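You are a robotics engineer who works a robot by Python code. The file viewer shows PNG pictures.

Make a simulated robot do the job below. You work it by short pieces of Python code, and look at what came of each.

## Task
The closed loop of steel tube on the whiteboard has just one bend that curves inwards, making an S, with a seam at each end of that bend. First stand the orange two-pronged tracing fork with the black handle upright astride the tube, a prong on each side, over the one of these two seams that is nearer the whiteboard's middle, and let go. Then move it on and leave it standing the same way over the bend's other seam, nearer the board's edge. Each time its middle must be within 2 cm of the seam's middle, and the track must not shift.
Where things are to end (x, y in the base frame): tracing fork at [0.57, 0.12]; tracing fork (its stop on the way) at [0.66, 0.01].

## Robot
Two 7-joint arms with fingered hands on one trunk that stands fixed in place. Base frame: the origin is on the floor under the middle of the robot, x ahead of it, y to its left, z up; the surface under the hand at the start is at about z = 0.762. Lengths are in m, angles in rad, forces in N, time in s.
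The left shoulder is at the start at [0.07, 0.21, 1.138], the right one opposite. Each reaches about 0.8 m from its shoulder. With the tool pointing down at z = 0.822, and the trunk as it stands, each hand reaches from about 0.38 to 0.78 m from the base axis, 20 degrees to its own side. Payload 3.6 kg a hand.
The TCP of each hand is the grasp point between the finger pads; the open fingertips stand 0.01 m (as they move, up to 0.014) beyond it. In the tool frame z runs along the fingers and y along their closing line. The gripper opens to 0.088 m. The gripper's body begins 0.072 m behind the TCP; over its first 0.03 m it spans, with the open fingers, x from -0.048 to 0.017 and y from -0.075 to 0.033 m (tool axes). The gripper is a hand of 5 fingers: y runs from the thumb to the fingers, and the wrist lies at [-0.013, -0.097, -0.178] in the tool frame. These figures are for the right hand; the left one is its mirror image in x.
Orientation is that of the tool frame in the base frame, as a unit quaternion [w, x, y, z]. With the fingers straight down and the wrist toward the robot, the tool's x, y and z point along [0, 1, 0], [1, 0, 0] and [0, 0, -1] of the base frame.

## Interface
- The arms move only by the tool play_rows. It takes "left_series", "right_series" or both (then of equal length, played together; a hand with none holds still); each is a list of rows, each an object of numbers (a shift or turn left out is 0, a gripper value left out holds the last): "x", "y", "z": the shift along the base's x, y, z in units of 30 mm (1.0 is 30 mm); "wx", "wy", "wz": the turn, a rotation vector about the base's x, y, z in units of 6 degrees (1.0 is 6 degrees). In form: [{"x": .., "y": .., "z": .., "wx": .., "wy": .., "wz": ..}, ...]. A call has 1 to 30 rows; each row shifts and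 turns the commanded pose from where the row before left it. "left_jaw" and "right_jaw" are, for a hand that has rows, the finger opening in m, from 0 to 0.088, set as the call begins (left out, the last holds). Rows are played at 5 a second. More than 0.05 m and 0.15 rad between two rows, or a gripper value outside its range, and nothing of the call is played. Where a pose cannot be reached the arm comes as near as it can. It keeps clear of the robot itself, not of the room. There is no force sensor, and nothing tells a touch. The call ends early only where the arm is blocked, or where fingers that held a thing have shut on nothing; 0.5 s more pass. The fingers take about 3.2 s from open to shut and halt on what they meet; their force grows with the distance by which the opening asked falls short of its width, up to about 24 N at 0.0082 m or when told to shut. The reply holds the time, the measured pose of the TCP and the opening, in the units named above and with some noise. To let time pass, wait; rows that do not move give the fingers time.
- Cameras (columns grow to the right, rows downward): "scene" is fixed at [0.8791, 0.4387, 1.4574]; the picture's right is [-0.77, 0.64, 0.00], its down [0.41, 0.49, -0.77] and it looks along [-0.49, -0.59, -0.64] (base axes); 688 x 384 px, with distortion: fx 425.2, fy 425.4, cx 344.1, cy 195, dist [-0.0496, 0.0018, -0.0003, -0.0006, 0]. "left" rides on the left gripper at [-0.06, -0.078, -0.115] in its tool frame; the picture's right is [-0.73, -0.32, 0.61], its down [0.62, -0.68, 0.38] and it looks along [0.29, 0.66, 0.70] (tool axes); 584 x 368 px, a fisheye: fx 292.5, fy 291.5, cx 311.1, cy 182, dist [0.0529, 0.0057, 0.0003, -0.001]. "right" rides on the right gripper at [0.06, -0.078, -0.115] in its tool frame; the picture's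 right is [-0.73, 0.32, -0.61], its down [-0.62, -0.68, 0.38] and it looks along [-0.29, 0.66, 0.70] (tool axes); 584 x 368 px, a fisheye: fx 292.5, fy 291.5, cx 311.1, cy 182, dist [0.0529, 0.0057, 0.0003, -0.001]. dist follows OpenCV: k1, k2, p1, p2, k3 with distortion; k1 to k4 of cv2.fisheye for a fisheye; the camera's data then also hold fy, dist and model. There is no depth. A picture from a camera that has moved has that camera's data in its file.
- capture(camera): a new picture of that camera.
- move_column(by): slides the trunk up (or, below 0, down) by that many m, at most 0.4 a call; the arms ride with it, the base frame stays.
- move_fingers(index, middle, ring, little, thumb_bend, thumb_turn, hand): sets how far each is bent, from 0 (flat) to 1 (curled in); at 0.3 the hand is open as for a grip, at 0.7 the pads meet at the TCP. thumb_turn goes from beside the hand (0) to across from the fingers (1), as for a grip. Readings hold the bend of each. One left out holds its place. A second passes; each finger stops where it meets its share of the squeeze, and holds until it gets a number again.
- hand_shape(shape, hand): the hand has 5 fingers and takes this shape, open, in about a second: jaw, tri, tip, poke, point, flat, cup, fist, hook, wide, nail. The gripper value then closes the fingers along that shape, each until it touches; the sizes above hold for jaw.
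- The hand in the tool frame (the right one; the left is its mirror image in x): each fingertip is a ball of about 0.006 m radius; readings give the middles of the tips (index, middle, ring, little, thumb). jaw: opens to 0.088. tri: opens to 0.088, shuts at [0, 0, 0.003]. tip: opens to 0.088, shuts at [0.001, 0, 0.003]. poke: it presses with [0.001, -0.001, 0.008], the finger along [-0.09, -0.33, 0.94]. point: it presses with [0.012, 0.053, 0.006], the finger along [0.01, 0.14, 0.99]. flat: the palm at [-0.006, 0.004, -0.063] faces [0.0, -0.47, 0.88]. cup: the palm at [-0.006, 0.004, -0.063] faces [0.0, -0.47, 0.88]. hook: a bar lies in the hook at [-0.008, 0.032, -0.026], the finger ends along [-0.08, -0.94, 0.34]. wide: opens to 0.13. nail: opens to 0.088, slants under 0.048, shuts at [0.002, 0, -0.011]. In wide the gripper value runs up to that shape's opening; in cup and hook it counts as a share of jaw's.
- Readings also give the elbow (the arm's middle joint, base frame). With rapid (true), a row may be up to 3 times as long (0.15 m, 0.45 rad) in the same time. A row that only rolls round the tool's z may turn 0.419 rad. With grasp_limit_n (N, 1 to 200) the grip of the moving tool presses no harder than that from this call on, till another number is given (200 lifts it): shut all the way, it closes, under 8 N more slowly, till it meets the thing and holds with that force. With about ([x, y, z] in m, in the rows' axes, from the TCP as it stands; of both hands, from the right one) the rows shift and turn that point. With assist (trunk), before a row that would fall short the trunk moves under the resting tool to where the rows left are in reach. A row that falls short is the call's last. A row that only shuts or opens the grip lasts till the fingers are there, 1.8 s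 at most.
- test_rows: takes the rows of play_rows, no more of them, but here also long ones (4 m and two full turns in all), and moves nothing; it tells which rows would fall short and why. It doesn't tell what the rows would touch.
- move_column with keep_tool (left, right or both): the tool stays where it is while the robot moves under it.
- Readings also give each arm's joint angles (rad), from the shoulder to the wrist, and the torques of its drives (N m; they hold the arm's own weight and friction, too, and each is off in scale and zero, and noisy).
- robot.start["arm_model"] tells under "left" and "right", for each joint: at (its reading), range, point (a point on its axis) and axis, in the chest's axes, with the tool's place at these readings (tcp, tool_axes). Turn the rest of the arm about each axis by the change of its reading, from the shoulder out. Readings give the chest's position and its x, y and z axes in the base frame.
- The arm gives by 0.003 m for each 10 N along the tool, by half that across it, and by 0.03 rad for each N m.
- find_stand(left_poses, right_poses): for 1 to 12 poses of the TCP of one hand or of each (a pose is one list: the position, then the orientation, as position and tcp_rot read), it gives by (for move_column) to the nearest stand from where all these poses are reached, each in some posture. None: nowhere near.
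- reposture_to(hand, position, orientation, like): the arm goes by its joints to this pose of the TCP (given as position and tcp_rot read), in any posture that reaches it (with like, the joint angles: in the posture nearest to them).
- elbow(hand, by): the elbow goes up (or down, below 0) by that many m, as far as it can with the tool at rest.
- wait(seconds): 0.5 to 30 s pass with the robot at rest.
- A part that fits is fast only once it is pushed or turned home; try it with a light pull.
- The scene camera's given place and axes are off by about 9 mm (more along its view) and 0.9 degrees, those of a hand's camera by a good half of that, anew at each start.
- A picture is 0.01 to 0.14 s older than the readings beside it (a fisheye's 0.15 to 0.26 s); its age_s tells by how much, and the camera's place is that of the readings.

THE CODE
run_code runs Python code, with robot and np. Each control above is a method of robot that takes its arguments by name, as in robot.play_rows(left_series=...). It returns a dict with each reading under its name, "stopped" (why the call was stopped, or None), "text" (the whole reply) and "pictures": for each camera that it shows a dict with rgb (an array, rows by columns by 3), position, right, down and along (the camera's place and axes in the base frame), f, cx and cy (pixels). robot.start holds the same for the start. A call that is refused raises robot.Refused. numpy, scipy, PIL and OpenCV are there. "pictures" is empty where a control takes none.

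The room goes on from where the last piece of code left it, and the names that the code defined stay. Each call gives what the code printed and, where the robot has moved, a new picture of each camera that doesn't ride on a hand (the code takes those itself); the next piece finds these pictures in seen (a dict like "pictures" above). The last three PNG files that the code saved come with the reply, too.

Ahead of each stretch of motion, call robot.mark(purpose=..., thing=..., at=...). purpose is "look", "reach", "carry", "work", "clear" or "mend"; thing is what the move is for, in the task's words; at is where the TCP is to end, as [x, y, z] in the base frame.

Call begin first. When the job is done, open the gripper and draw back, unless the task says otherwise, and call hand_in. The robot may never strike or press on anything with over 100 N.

Request:
begin()

```text
The code runs in /workdir/runs/start0.
t: 0.0
left_position: [0.5167, 0.0544, 1.0492]
left_tcp_rot: [-0.001, 0.707, 0.708, 0.0]
left_grip_width: 0.0881
left_shape: jaw
left_bend: [0.3, 0.3, 0.3, 0.3, 0.3, 0.97]
left_fingertips: [[-0.0053, 0.0492, 0.0012], [0.0085, 0.0497, 0.003], [0.0237, 0.0497, 0.0003], [0.0359, 0.0482, -0.0163], [0.0007, -0.0499, 0.0014]]
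left_joint angles: [1.927, 0.559, -1.691, 1.944, 1.237, -1.412, 1.429]
left_joint torques: [9.04, -0.36, 5.42, -0.9, -0.66, -0.09, -0.04]
left_elbow: [0.3294, 0.3462, 1.2296]
right_position: [0.4834, -0.3267, 1.0784]
right_tcp_rot: [-0.001, 0.707, 0.707, 0.0]
right_grip_width: 0.0877
right_shape: jaw
right_bend: [0.3, 0.3, 0.3, 0.3, 0.3, 0.97]
right_fingertips: [[0.0055, 0.0487, 0.0022], [-0.0087, 0.0505, 0.0034], [-0.0222, 0.05, -0.0004], [-0.0368, 0.0472, -0.0164], [0.0003, -0.0491, 0.001]]
right_joint angles: [-0.19, 2.079, 0.318, 2.051, 1.632, -0.909, 0.75]
right_joint torques: [5.51, 6.53, 2.92, -0.96, -0.05, 0.25, -0.01]
right_elbow: [0.1257, -0.4751, 1.2865]
trunk travel left (down, up): [-0.673, 0.267]
chest position: [0.0028, -0.0017, 1.1378]
chest axes: [[1.0, -0.0002, -0.0025], [0.0002, 1.0, 0.0009], [0.0025, -0.0009, 1.0]]
at 0 s; pictures: scene
```

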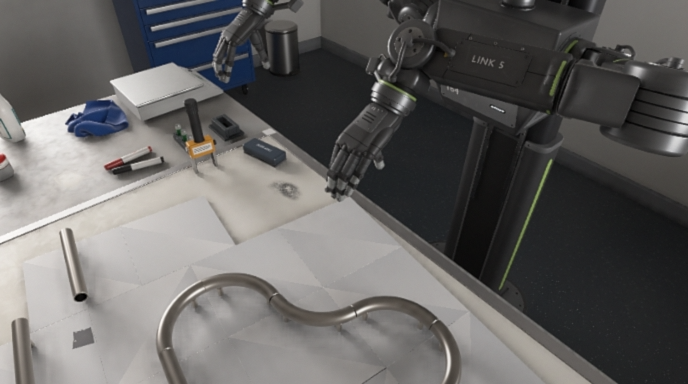

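```python
from PIL import Image
import cv2, json
print(robot.start.keys())
P={}
for c in ['scene','left','right']:
    r=robot.capture(camera=c)
    p=r['pictures'][c]; P[c]=p
    print(c,{k:v for k,v in p.items() if k!='rgb'})
    im=Image.fromarray(p['rgb']); im.resize((im.width*2,im.height*2),Image.LANCZOS).save(f'{c}0.png')
print(robot.start['arm_model'])
```

```text
dict_keys(['stopped', 'text', 't', 'left_position', 'left_tcp_rot', 'left_grip_width', 'left_shape', 'left_bend', 'left_fingertips', 'left_joint angles', 'left_joint torques', 'left_elbow', 'right_position', 'right_tcp_rot', 'right_grip_width', 'right_shape', 'right_bend', 'right_fingertips', 'right_joint angles', 'right_joint torques', 'right_elbow', 'trunk travel left (down, up)', 'chest position', 'chest axes', 'pictures', 'arm_model'])
scene {'position': array([0.8791, 0.4387, 1.4574]), 'right': array([-0.7664,  0.6423,  0.    ]), 'down': array([ 0.4133,  0.4932, -0.7654]), 'along': array([-0.4917, -0.5867, -0.6435]), 'f': 425.2, 'cx': 344.1, 'cy': 195.0, 'fy': 425.4, 'dist': array([-0.0496,  0.0018, -0.0003, -0.0006,  0.    ]), 'model': 'radial', 'age_s': 0.086}
left {'position': array([ 0.4384, -0.005 ,  1.1642]), 'right': array([-0.3236, -0.7247, -0.6084]), 'down': array([-0.6807,  0.6249, -0.3823]), 'along': array([ 0.6571,  0.2904, -0.6956]), 'f': 292.5, 'cx': 311.1, 'cy': 182.0, 'fy': 291.5, 'dist': array([ 0.0529,  0.0057,  0.0003, -0.001 ]), 'model': 'fisheye', 'age_s': 0.202}
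right {'position': array([ 0.4045, -0.267 ,  1.1945]), 'right': array([ 0.324 , -0.7269,  0.6054]), 'down': array([-0.6823, -0.6229, -0.3826]), 'along': array([ 0.6553, -0.2891, -0.6979]), 'f': 292.5, 'cx': 311.1, 'cy': 182.0, 'fy': 291.5, 'dist': array([ 0.0529,  0.0057,  0.0003, -0.001 ]), 'model': 'fisheye', 'age_s': 0.226}
{'left': {'at': [1.92754, 0.55816, -1.6907, 1.94499, 1.23726, -1.41267, 1.42925], 'range': [[-1.15192, 2.96706], [-0.40143, 2.56563], [-2.56563, 2.56563], [0.03491, 2.51327], [-2.86234, 2.86234], [-1.41372, 1.41372], [-3.00197, 3.00197]], 'point': [[0.0671, 0.1434, 0.0002], [0.0671, 0.2113, 0.0001], [0.1402, 0.2601, 0.0275], [0.3263, 0.3493, 0.0936], [0.3728, 0.2636, 0.0987], [0.4138, 0.0701, 0.0907], [0.4471, 0.0701, 0.0469]], 'axis': [[0.0, -1.0, 0.0009], [-0.3515, 0.0008, 0.9362], [-0.7941, -0.5299, -0.2977], [0.2897, 0.1007, -0.9518], [-0.2071, 0.9775, 0.0404], [-0.7881, -0.1422, -0.5989], [-0.605, 0.0, 0.7962]], 'slides': [False, False, False, False, False, False, False], 'tcp': [0.5114, 0.0574, -0.0867], 'tool_axes': [[-0.001, 1.0, -0.0007], [1.0, 0.001, 0.004], [0.004, -0.0007, -1.0]]}, 'right': {'at': [-0.19094, 2.07851, 0.31852, 2.05059, 1.63118, -0.90949, 0.74997], 'range': [[-1.15192, 2.96706], [-0.40143, 2.56563], [-2.56563, 2.56563], [0.03491, 2.51327], [-2.86234, 2.86234], [-1.41372, 1.41372], [-3.00197, 3.00197]], 'point': [[0.0671, -0.1414, 0.0004], [0.0671, -0.2093, 0.0005], [0.0755, -0.2897, 0.0445], [0.1237, -0.4728, 0.1499], [0.2168, -0.4431, 0.1504], [0.3813, -0.3366, 0.1226], [0.4146, -0.3366, 0.0788]], 'axis': [[0.0, -1.0, 0.0009], [-0.9823, 0.0002, 0.1873], [0.0911, -0.8734, 0.4784], [-0.1521, 0.4625, 0.8734], [0.831, 0.5382, -0.1403], [0.5432, -0.7312, 0.4127], [0.6048, -0.0002, -0.7964]], 'slides': [False, False, False, False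, False, False, False], 'tcp': [0.4789, -0.324, -0.0549], 'tool_axes': [[-0.0006, 1.0, -0.0007], [1.0, 0.0006, 0.0037], [0.0037, -0.0007, -1.0]]}}
at 0 s; pictures: scene0.png, left0.png, right0.png
```

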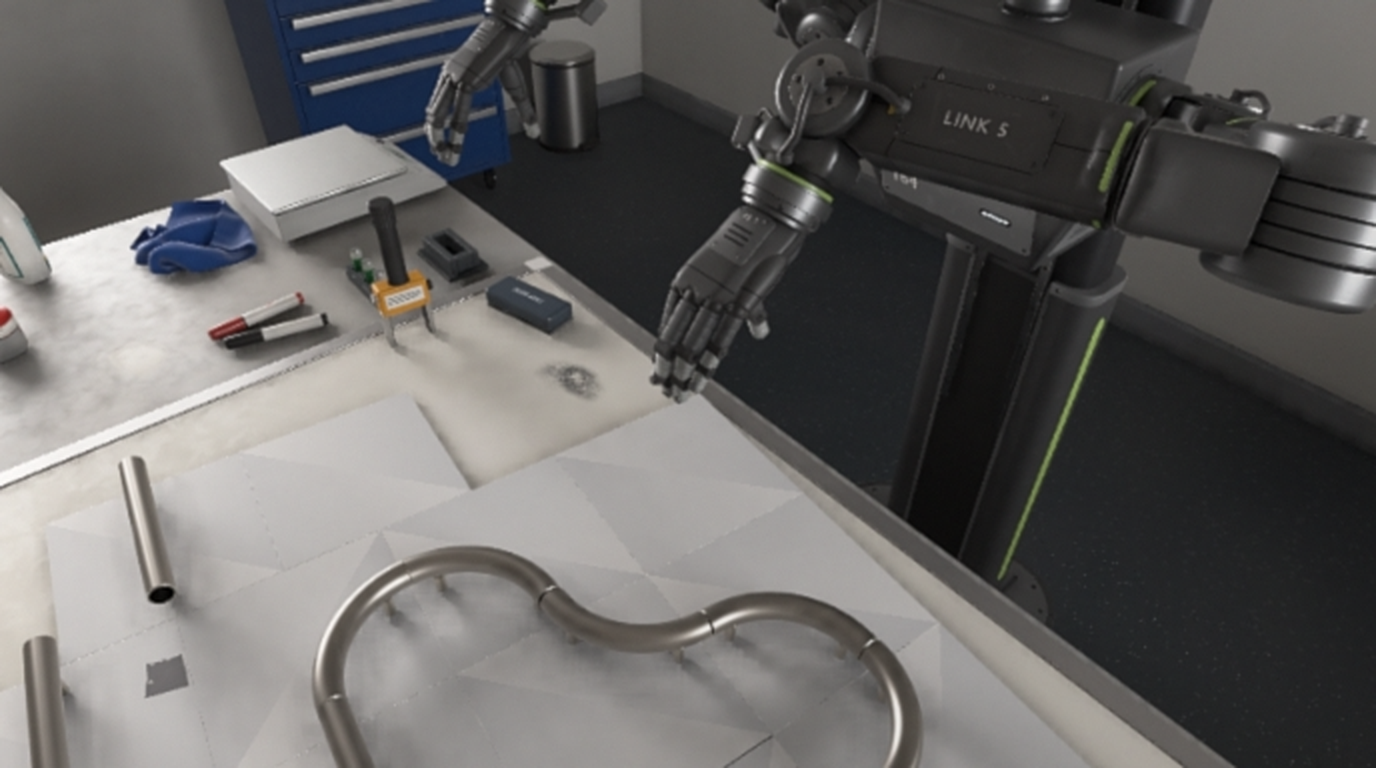

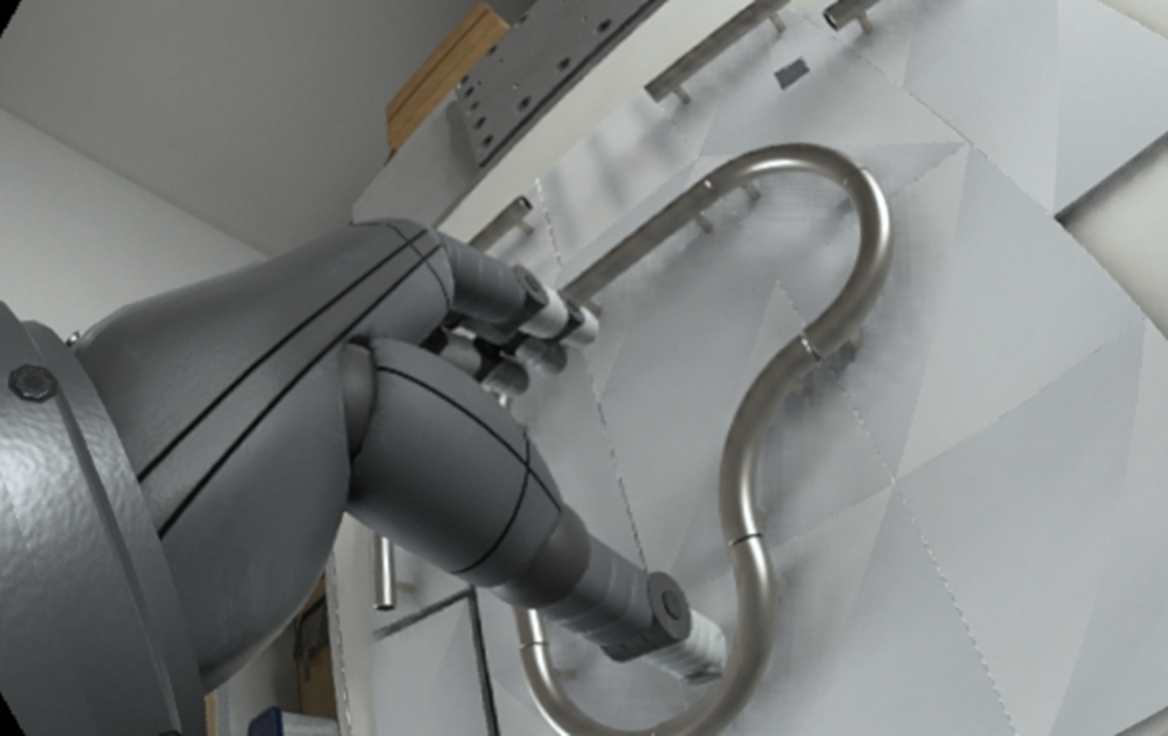

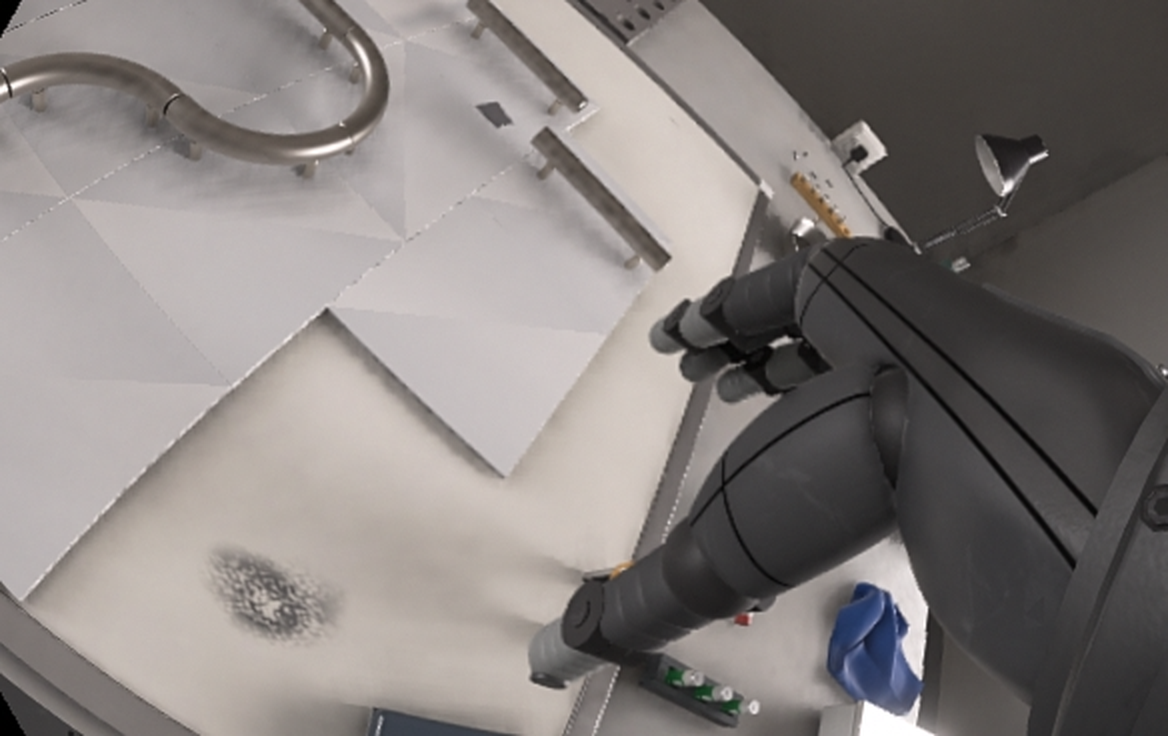

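```python
from scipy.spatial.transform import Rotation as Rot
def KD(p):
    return np.array([[p['f'],0,p['cx']],[0,p['fy'],p['cy']],[0,0,1.]]), np.array(p['dist'],float)
def Rc(p): return np.array([p['right'],p['down'],p['along']],float).T
def ray(p,u,v):
    K,D=KD(p); pt=np.array([[[u,v]]],float)
    n=(cv2.fisheye.undistortPoints(pt,K,D) if p['model']=='fisheye' else cv2.undistortPoints(pt,K,D))[0,0]
    d=Rc(p)@np.array([n[0],n[1],1.]); return np.array(p['position'],float), d/np.linalg.norm(d)
def onz(p,u,v,z):
    o,d=ray(p,u,v); return o+d*(z-o[2])/d[2]
def proj(p,X):
    X=np.atleast_2d(np.array(X,float)); K,D=KD(p); Xc=(X-p['position'])@Rc(p)
    if p['model']=='fisheye': return cv2.fisheye.projectPoints(Xc[:,None,:].copy(),np.zeros(3),np.zeros(3),K,D)[0][:,0]
    return cv2.projectPoints(Xc,np.zeros(3),np.zeros(3),K,D)[0][:,0]
def tri(obs):
    A=np.zeros((3,3));b=np.zeros(3);rs=[]
    for p,u,v in obs:
        o,d=ray(p,u,v);M=np.eye(3)-np.outer(d,d);A+=M;b+=M@o;rs.append((o,M))
    X=np.linalg.solve(A,b); return X,[float(np.linalg.norm(M@(X-o))) for o,M in rs]
def crop(p,u0,v0,u1,v1,s,name,pts=None,gamma=1.0,step=10):
    rgb=p['rgb'] if isinstance(p,dict) else p
    a=rgb[v0:v1,u0:u1].astype(float)
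    a=(255*(a/255)**gamma).clip(0,255).astype(np.uint8)
    a=cv2.resize(a,None,fx=s,fy=s,interpolation=cv2.INTER_CUBIC)
    for u in range((u0//step+1)*step,u1,step):
        x=int((u-u0+.5)*s); cv2.line(a,(x,0),(x,8),(255,0,0),1); cv2.putText(a,str(u),(x-12,20),0,.4,(255,0,0),1)
    for v in range((v0//step+1)*step,v1,step):
        y=int((v-v0+.5)*s); cv2.line(a,(0,y),(8,y),(255,0,0),1); cv2.putText(a,str(v),(10,y+4),0,.4,(255,0,0),1)
    if pts is not None:
        for u,v in pts: cv2.circle(a,(int((u-u0+.5)*s),int((v-v0+.5)*s)),2,(0,255,0),-1)
    Image.fromarray(a).save(name)
def avg(c,n=6):
    ps=[robot.capture(camera=c)['pictures'][c] for _ in range(n)]
    p=dict(ps[-1]); p['rgb']=np.mean([q['rgb'].astype(float) for q in ps],0).round().astype(np.uint8)
    for k in ['position','right','down','along']: p[k]=np.mean([q[k] for q in ps],0)
    return p
S0=avg('scene');L0=avg('left');R0=avg('right')
crop(S0,165,88,245,183,10,'a.png',gamma=.7)
crop(S0,240,270,400,350,8,'b.png')
crop(R0,250,250,400,368,8,'c.png',gamma=.7)
```

```text
at 0 s; pictures: a.png, b.png, c.png
```

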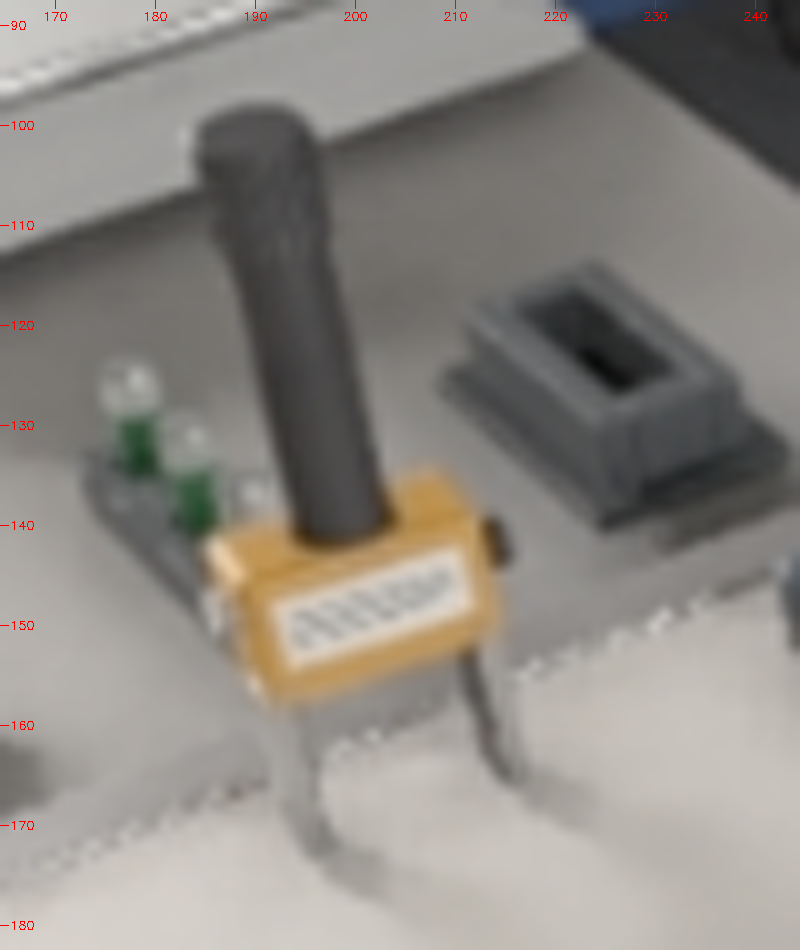

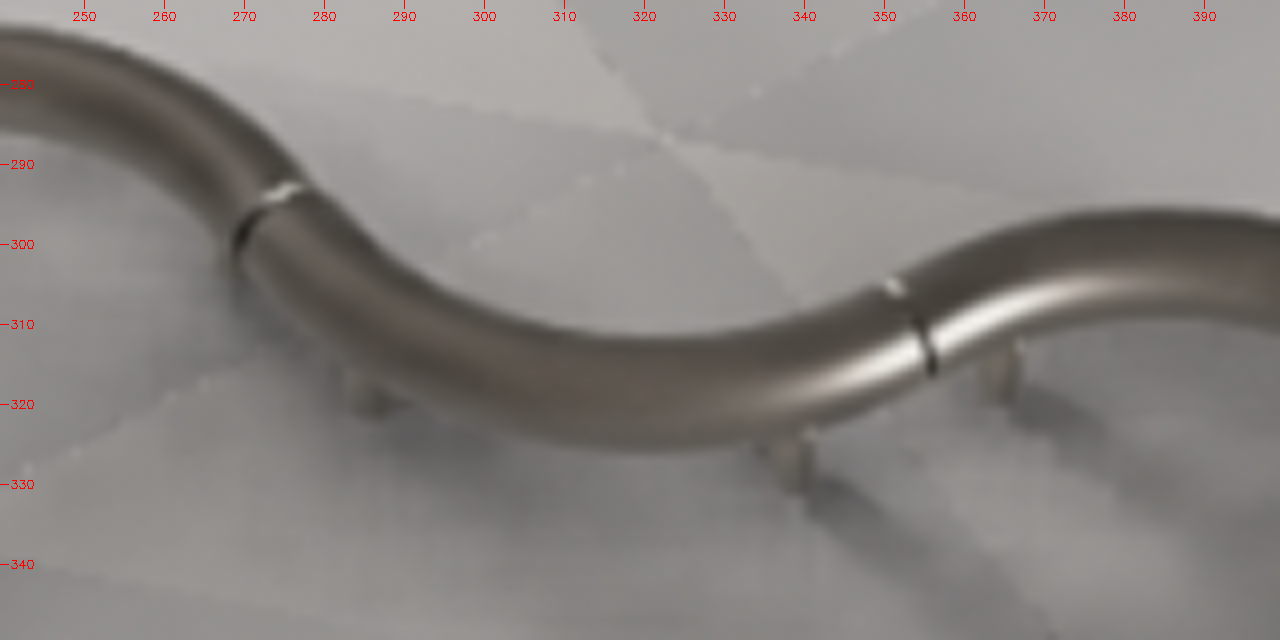

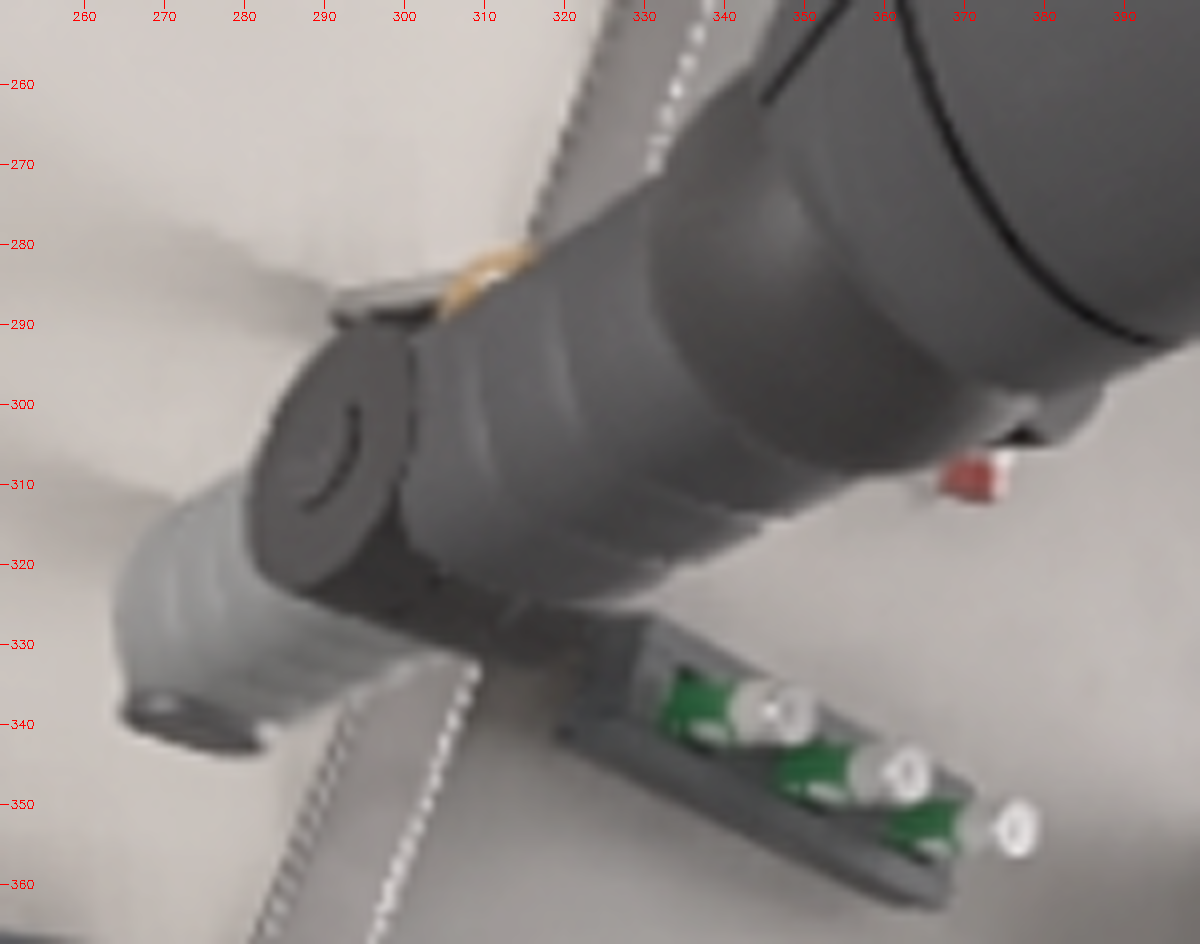

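```python
crop(L0,340,140,470,300,7,'a.png')
crop(R0,0,10,180,110,7,'b.png')
for nm,uv in [('foot1',(196,173)),('foot2',(215.5,165.5))]:
    print(nm,onz(S0,*uv,.762))
print(tri([(S0,196,173),(R0,291.5,288)]))
print('seamA',tri([(S0,273.5,297.5),(L0,405,173.5),(R0,87,52.5)]))
print('seamB',tri([(S0,353.3,310.5),(L0,372,270),(R0,2,41)]))
print('star',tri([(S0,322.5,287),(L0,446.5,240),(R0,35,98.5)]))
print('corner',tri([(S0,236,244.5),(L0,528,108),(R0,163.5,154)]))
print('corner2',tri([(S0,206,197),(R0,252.5,238)]))
print('patch',tri([(S0,83,338),(L0,395.5,36.5),(R0,247,57)]))
print('smudge',tri([(S0,286.5,189),(R0,133,301)]))
```

```text
foot1 [ 0.5971732  -0.52574999  0.762     ]
foot2 [ 0.54012159 -0.52287053  0.762     ]
(array([ 0.59485332, -0.50596692,  0.76587355]), [0.010632714485897206, 0.010632714485897131])
seamA (array([0.66651957, 0.00429955, 0.81644897]), [0.012562116334335526, 0.004737690654967323, 0.00799704552442804])
seamB (array([0.57575416, 0.11348481, 0.81709755]), [0.007250948539899465, 0.0023004987701727405, 0.005570313318802809])
star (array([0.56653693, 0.01416738, 0.7764313 ]), [0.009661139715982462, 0.004270468344245334, 0.005670227915324115])
corner (array([ 0.64238494, -0.19856744,  0.77411466]), [0.009373900968644147, 0.0038868760139367264, 0.00608574024285544])
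corner2 (array([ 0.62317006, -0.39444795,  0.77293874]), [0.005476269119587447, 0.005476269119587571])
patch (array([ 0.9728102 , -0.16711156,  0.77710404]), [0.008833055218794366, 0.002909849100820437, 0.007492748489728336])
smudge (array([ 0.44339613, -0.29438944,  0.76980669]), [0.010265046331944548, 0.010265046331944392])
at 0 s; pictures: a.png, b.png
```

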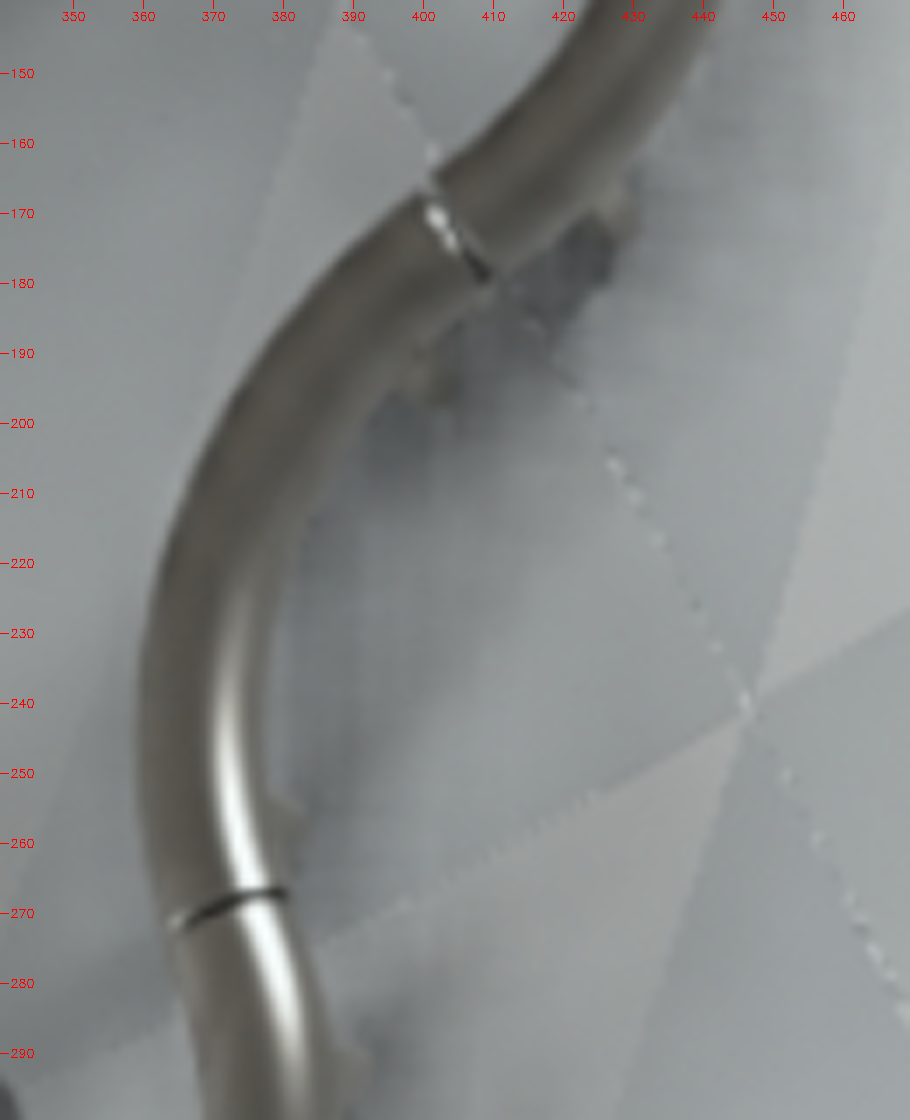

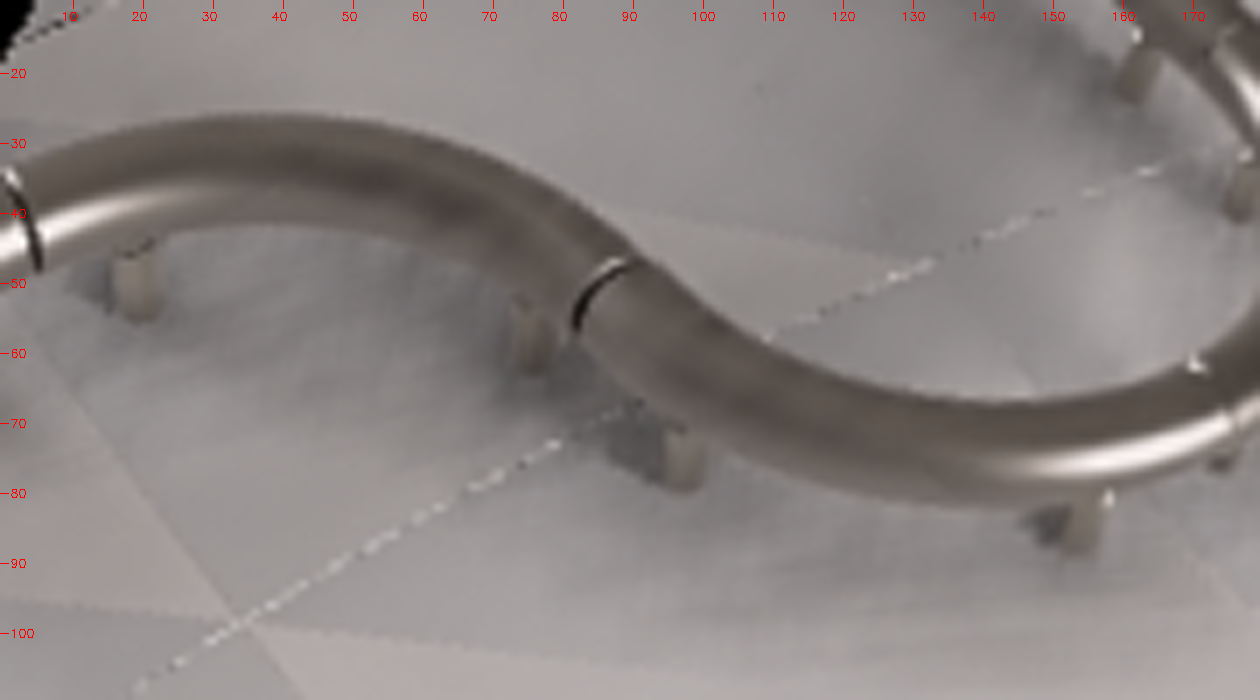

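```python
crop(S0,0,170,344,384,4,'a.png',step=20,gamma=1.3)
crop(L0,260,0,584,368,4,'b.png',step=20)
crop(R0,0,0,390,368,4,'c.png',step=20,gamma=1.3)
```

```text
at 0 s; pictures: a.png, b.png, c.png
```

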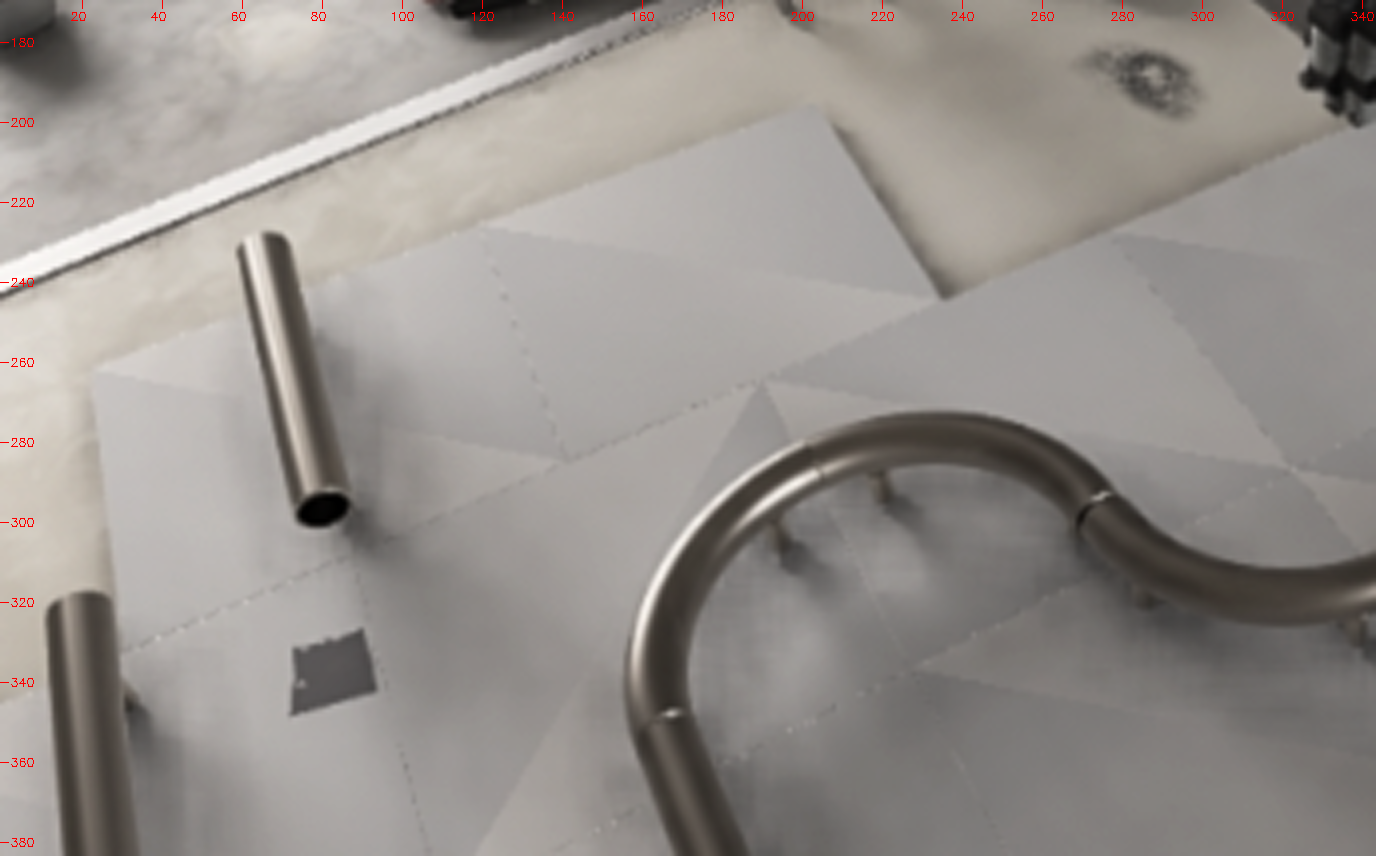

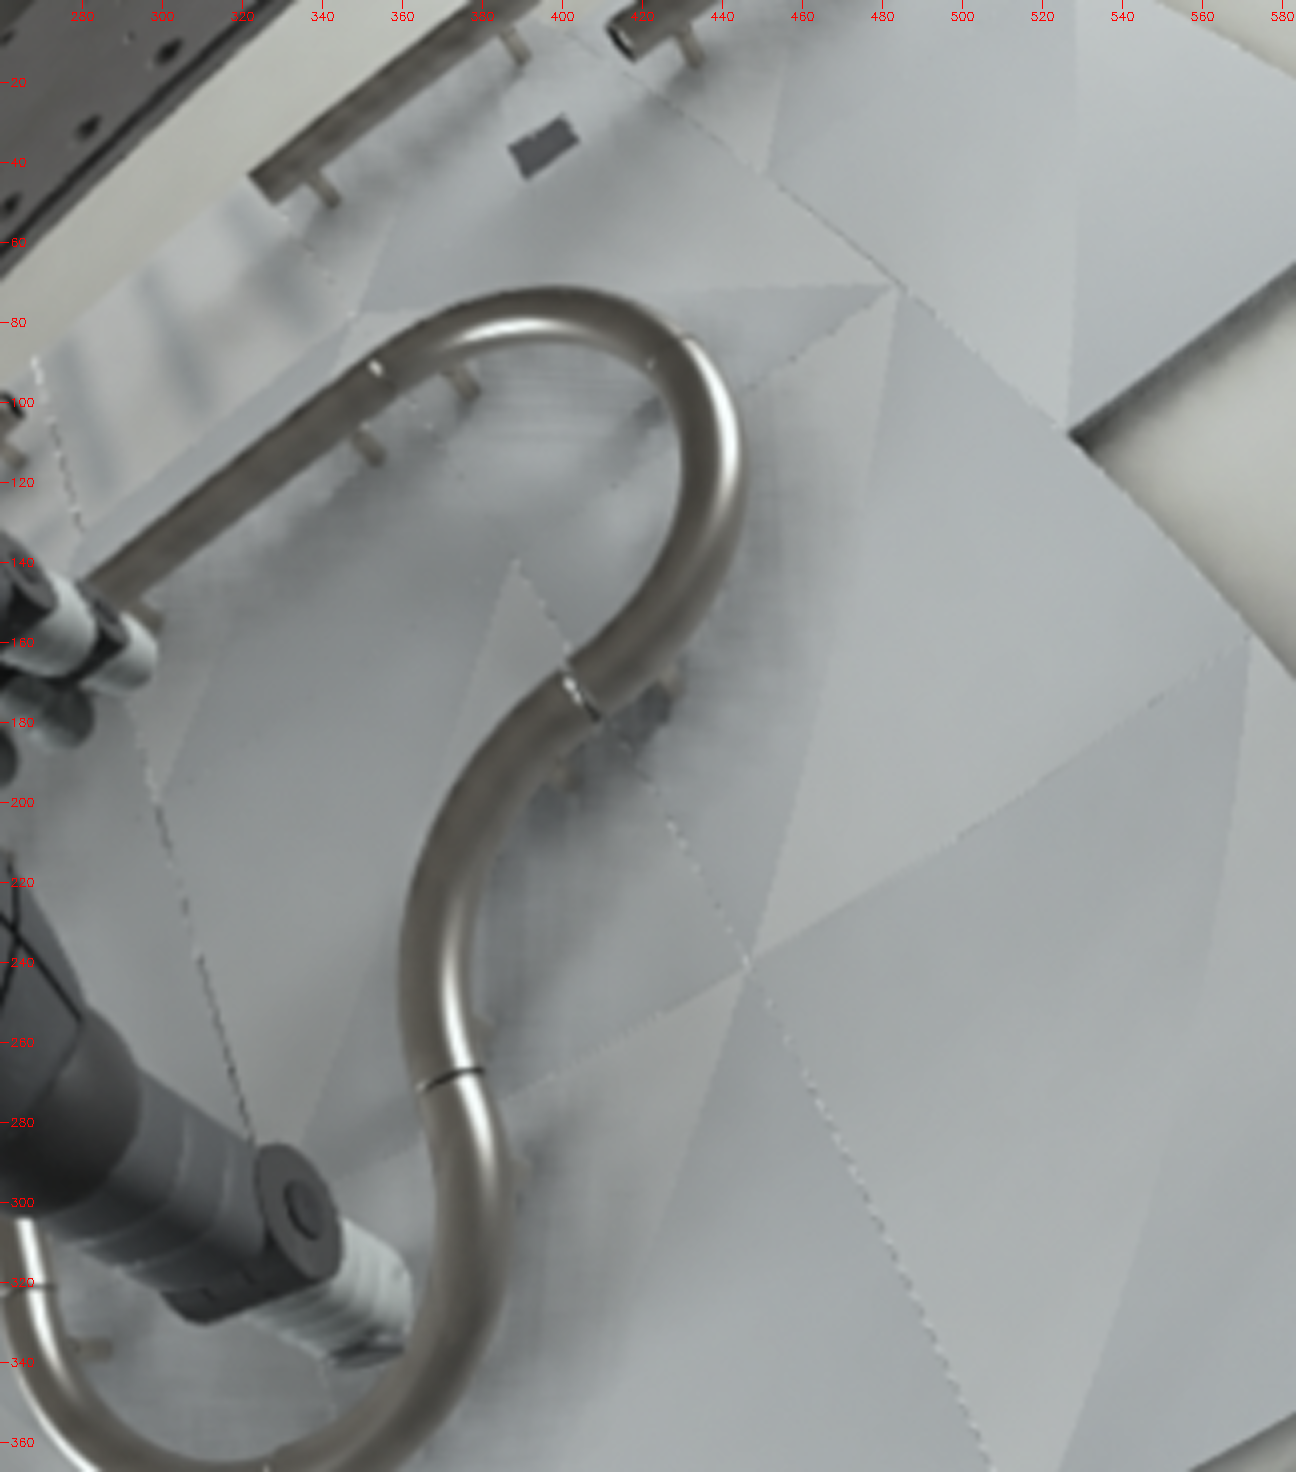

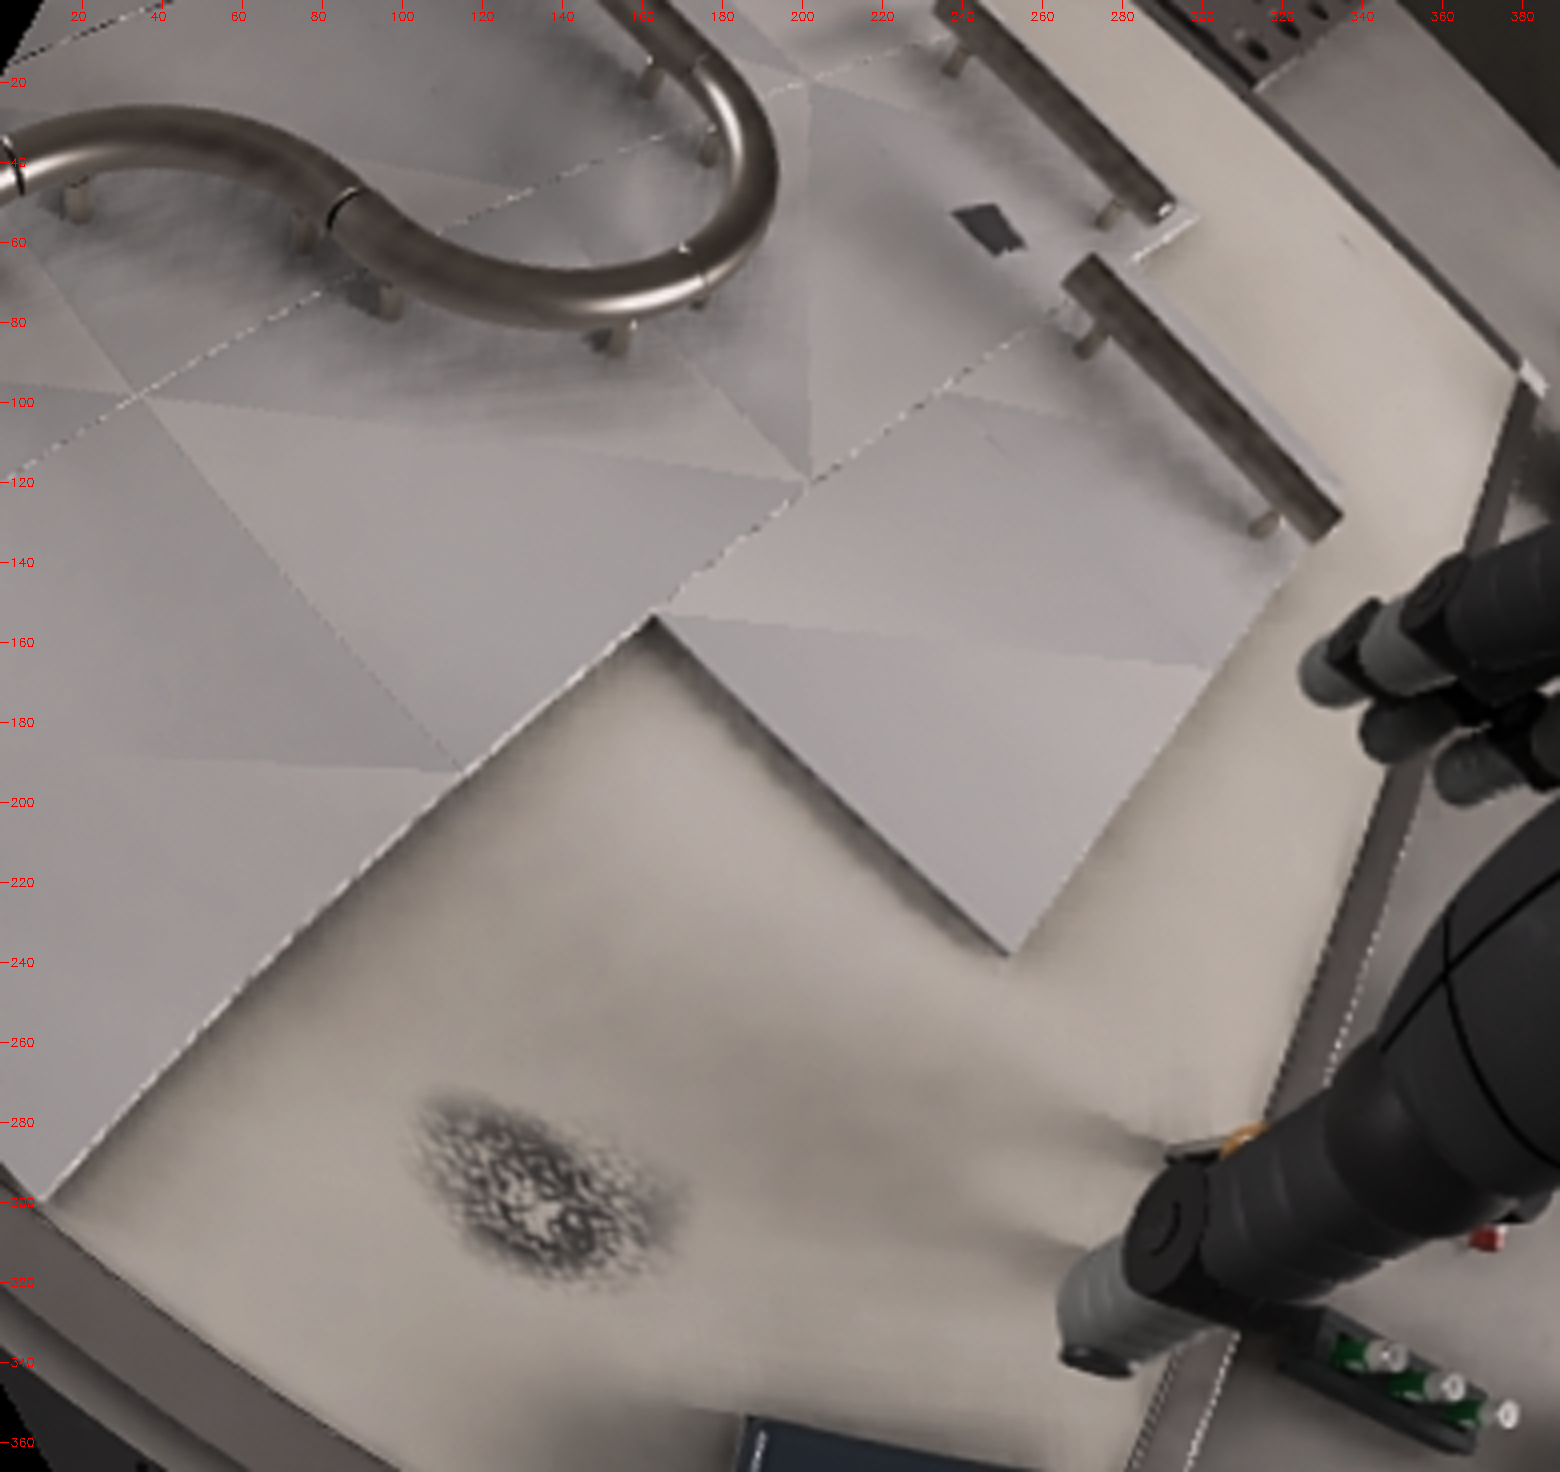

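```python
crop(S0,300,140,520,384,5,'d.png',step=20,gamma=.8)
crop(S0,200,10,290,100,10,'e.png',gamma=.6)
crop(S0,315,140,400,210,12,'f.png',gamma=.6)
def pose(r,h):
    q=r[h+'_tcp_rot']; return np.array(r[h+'_position'],float), Rot.from_quat([q[1],q[2],q[3],q[0]]).as_matrix()
for h,C in [('left',L0),('right',R0)]:
    p,R=pose(robot.start,h); T=np.array(robot.start[h+'_fingertips'])@R.T+p
    print(h,proj(S0,T).round(1).tolist(),proj(C,T).round(1).tolist())
```

```text
left [[337.4, 189.6], [343.0, 195.1], [349.6, 198.8], [356.0, 193.8], [386.8, 166.6]] [[295.3, 168.3], [281.5, 182.8], [262.6, 195.7], [231.4, 199.8], [352.9, 326.4]]
right [[235.1, 83.9], [231.1, 82.4], [227.9, 78.5], [224.5, 68.6], [274.3, 69.5]] [[325.7, 169.2], [341.0, 182.1], [359.0, 193.3], [391.4, 201.4], [269.7, 322.5]]
at 0 s; pictures: d.png, e.png, f.png
```

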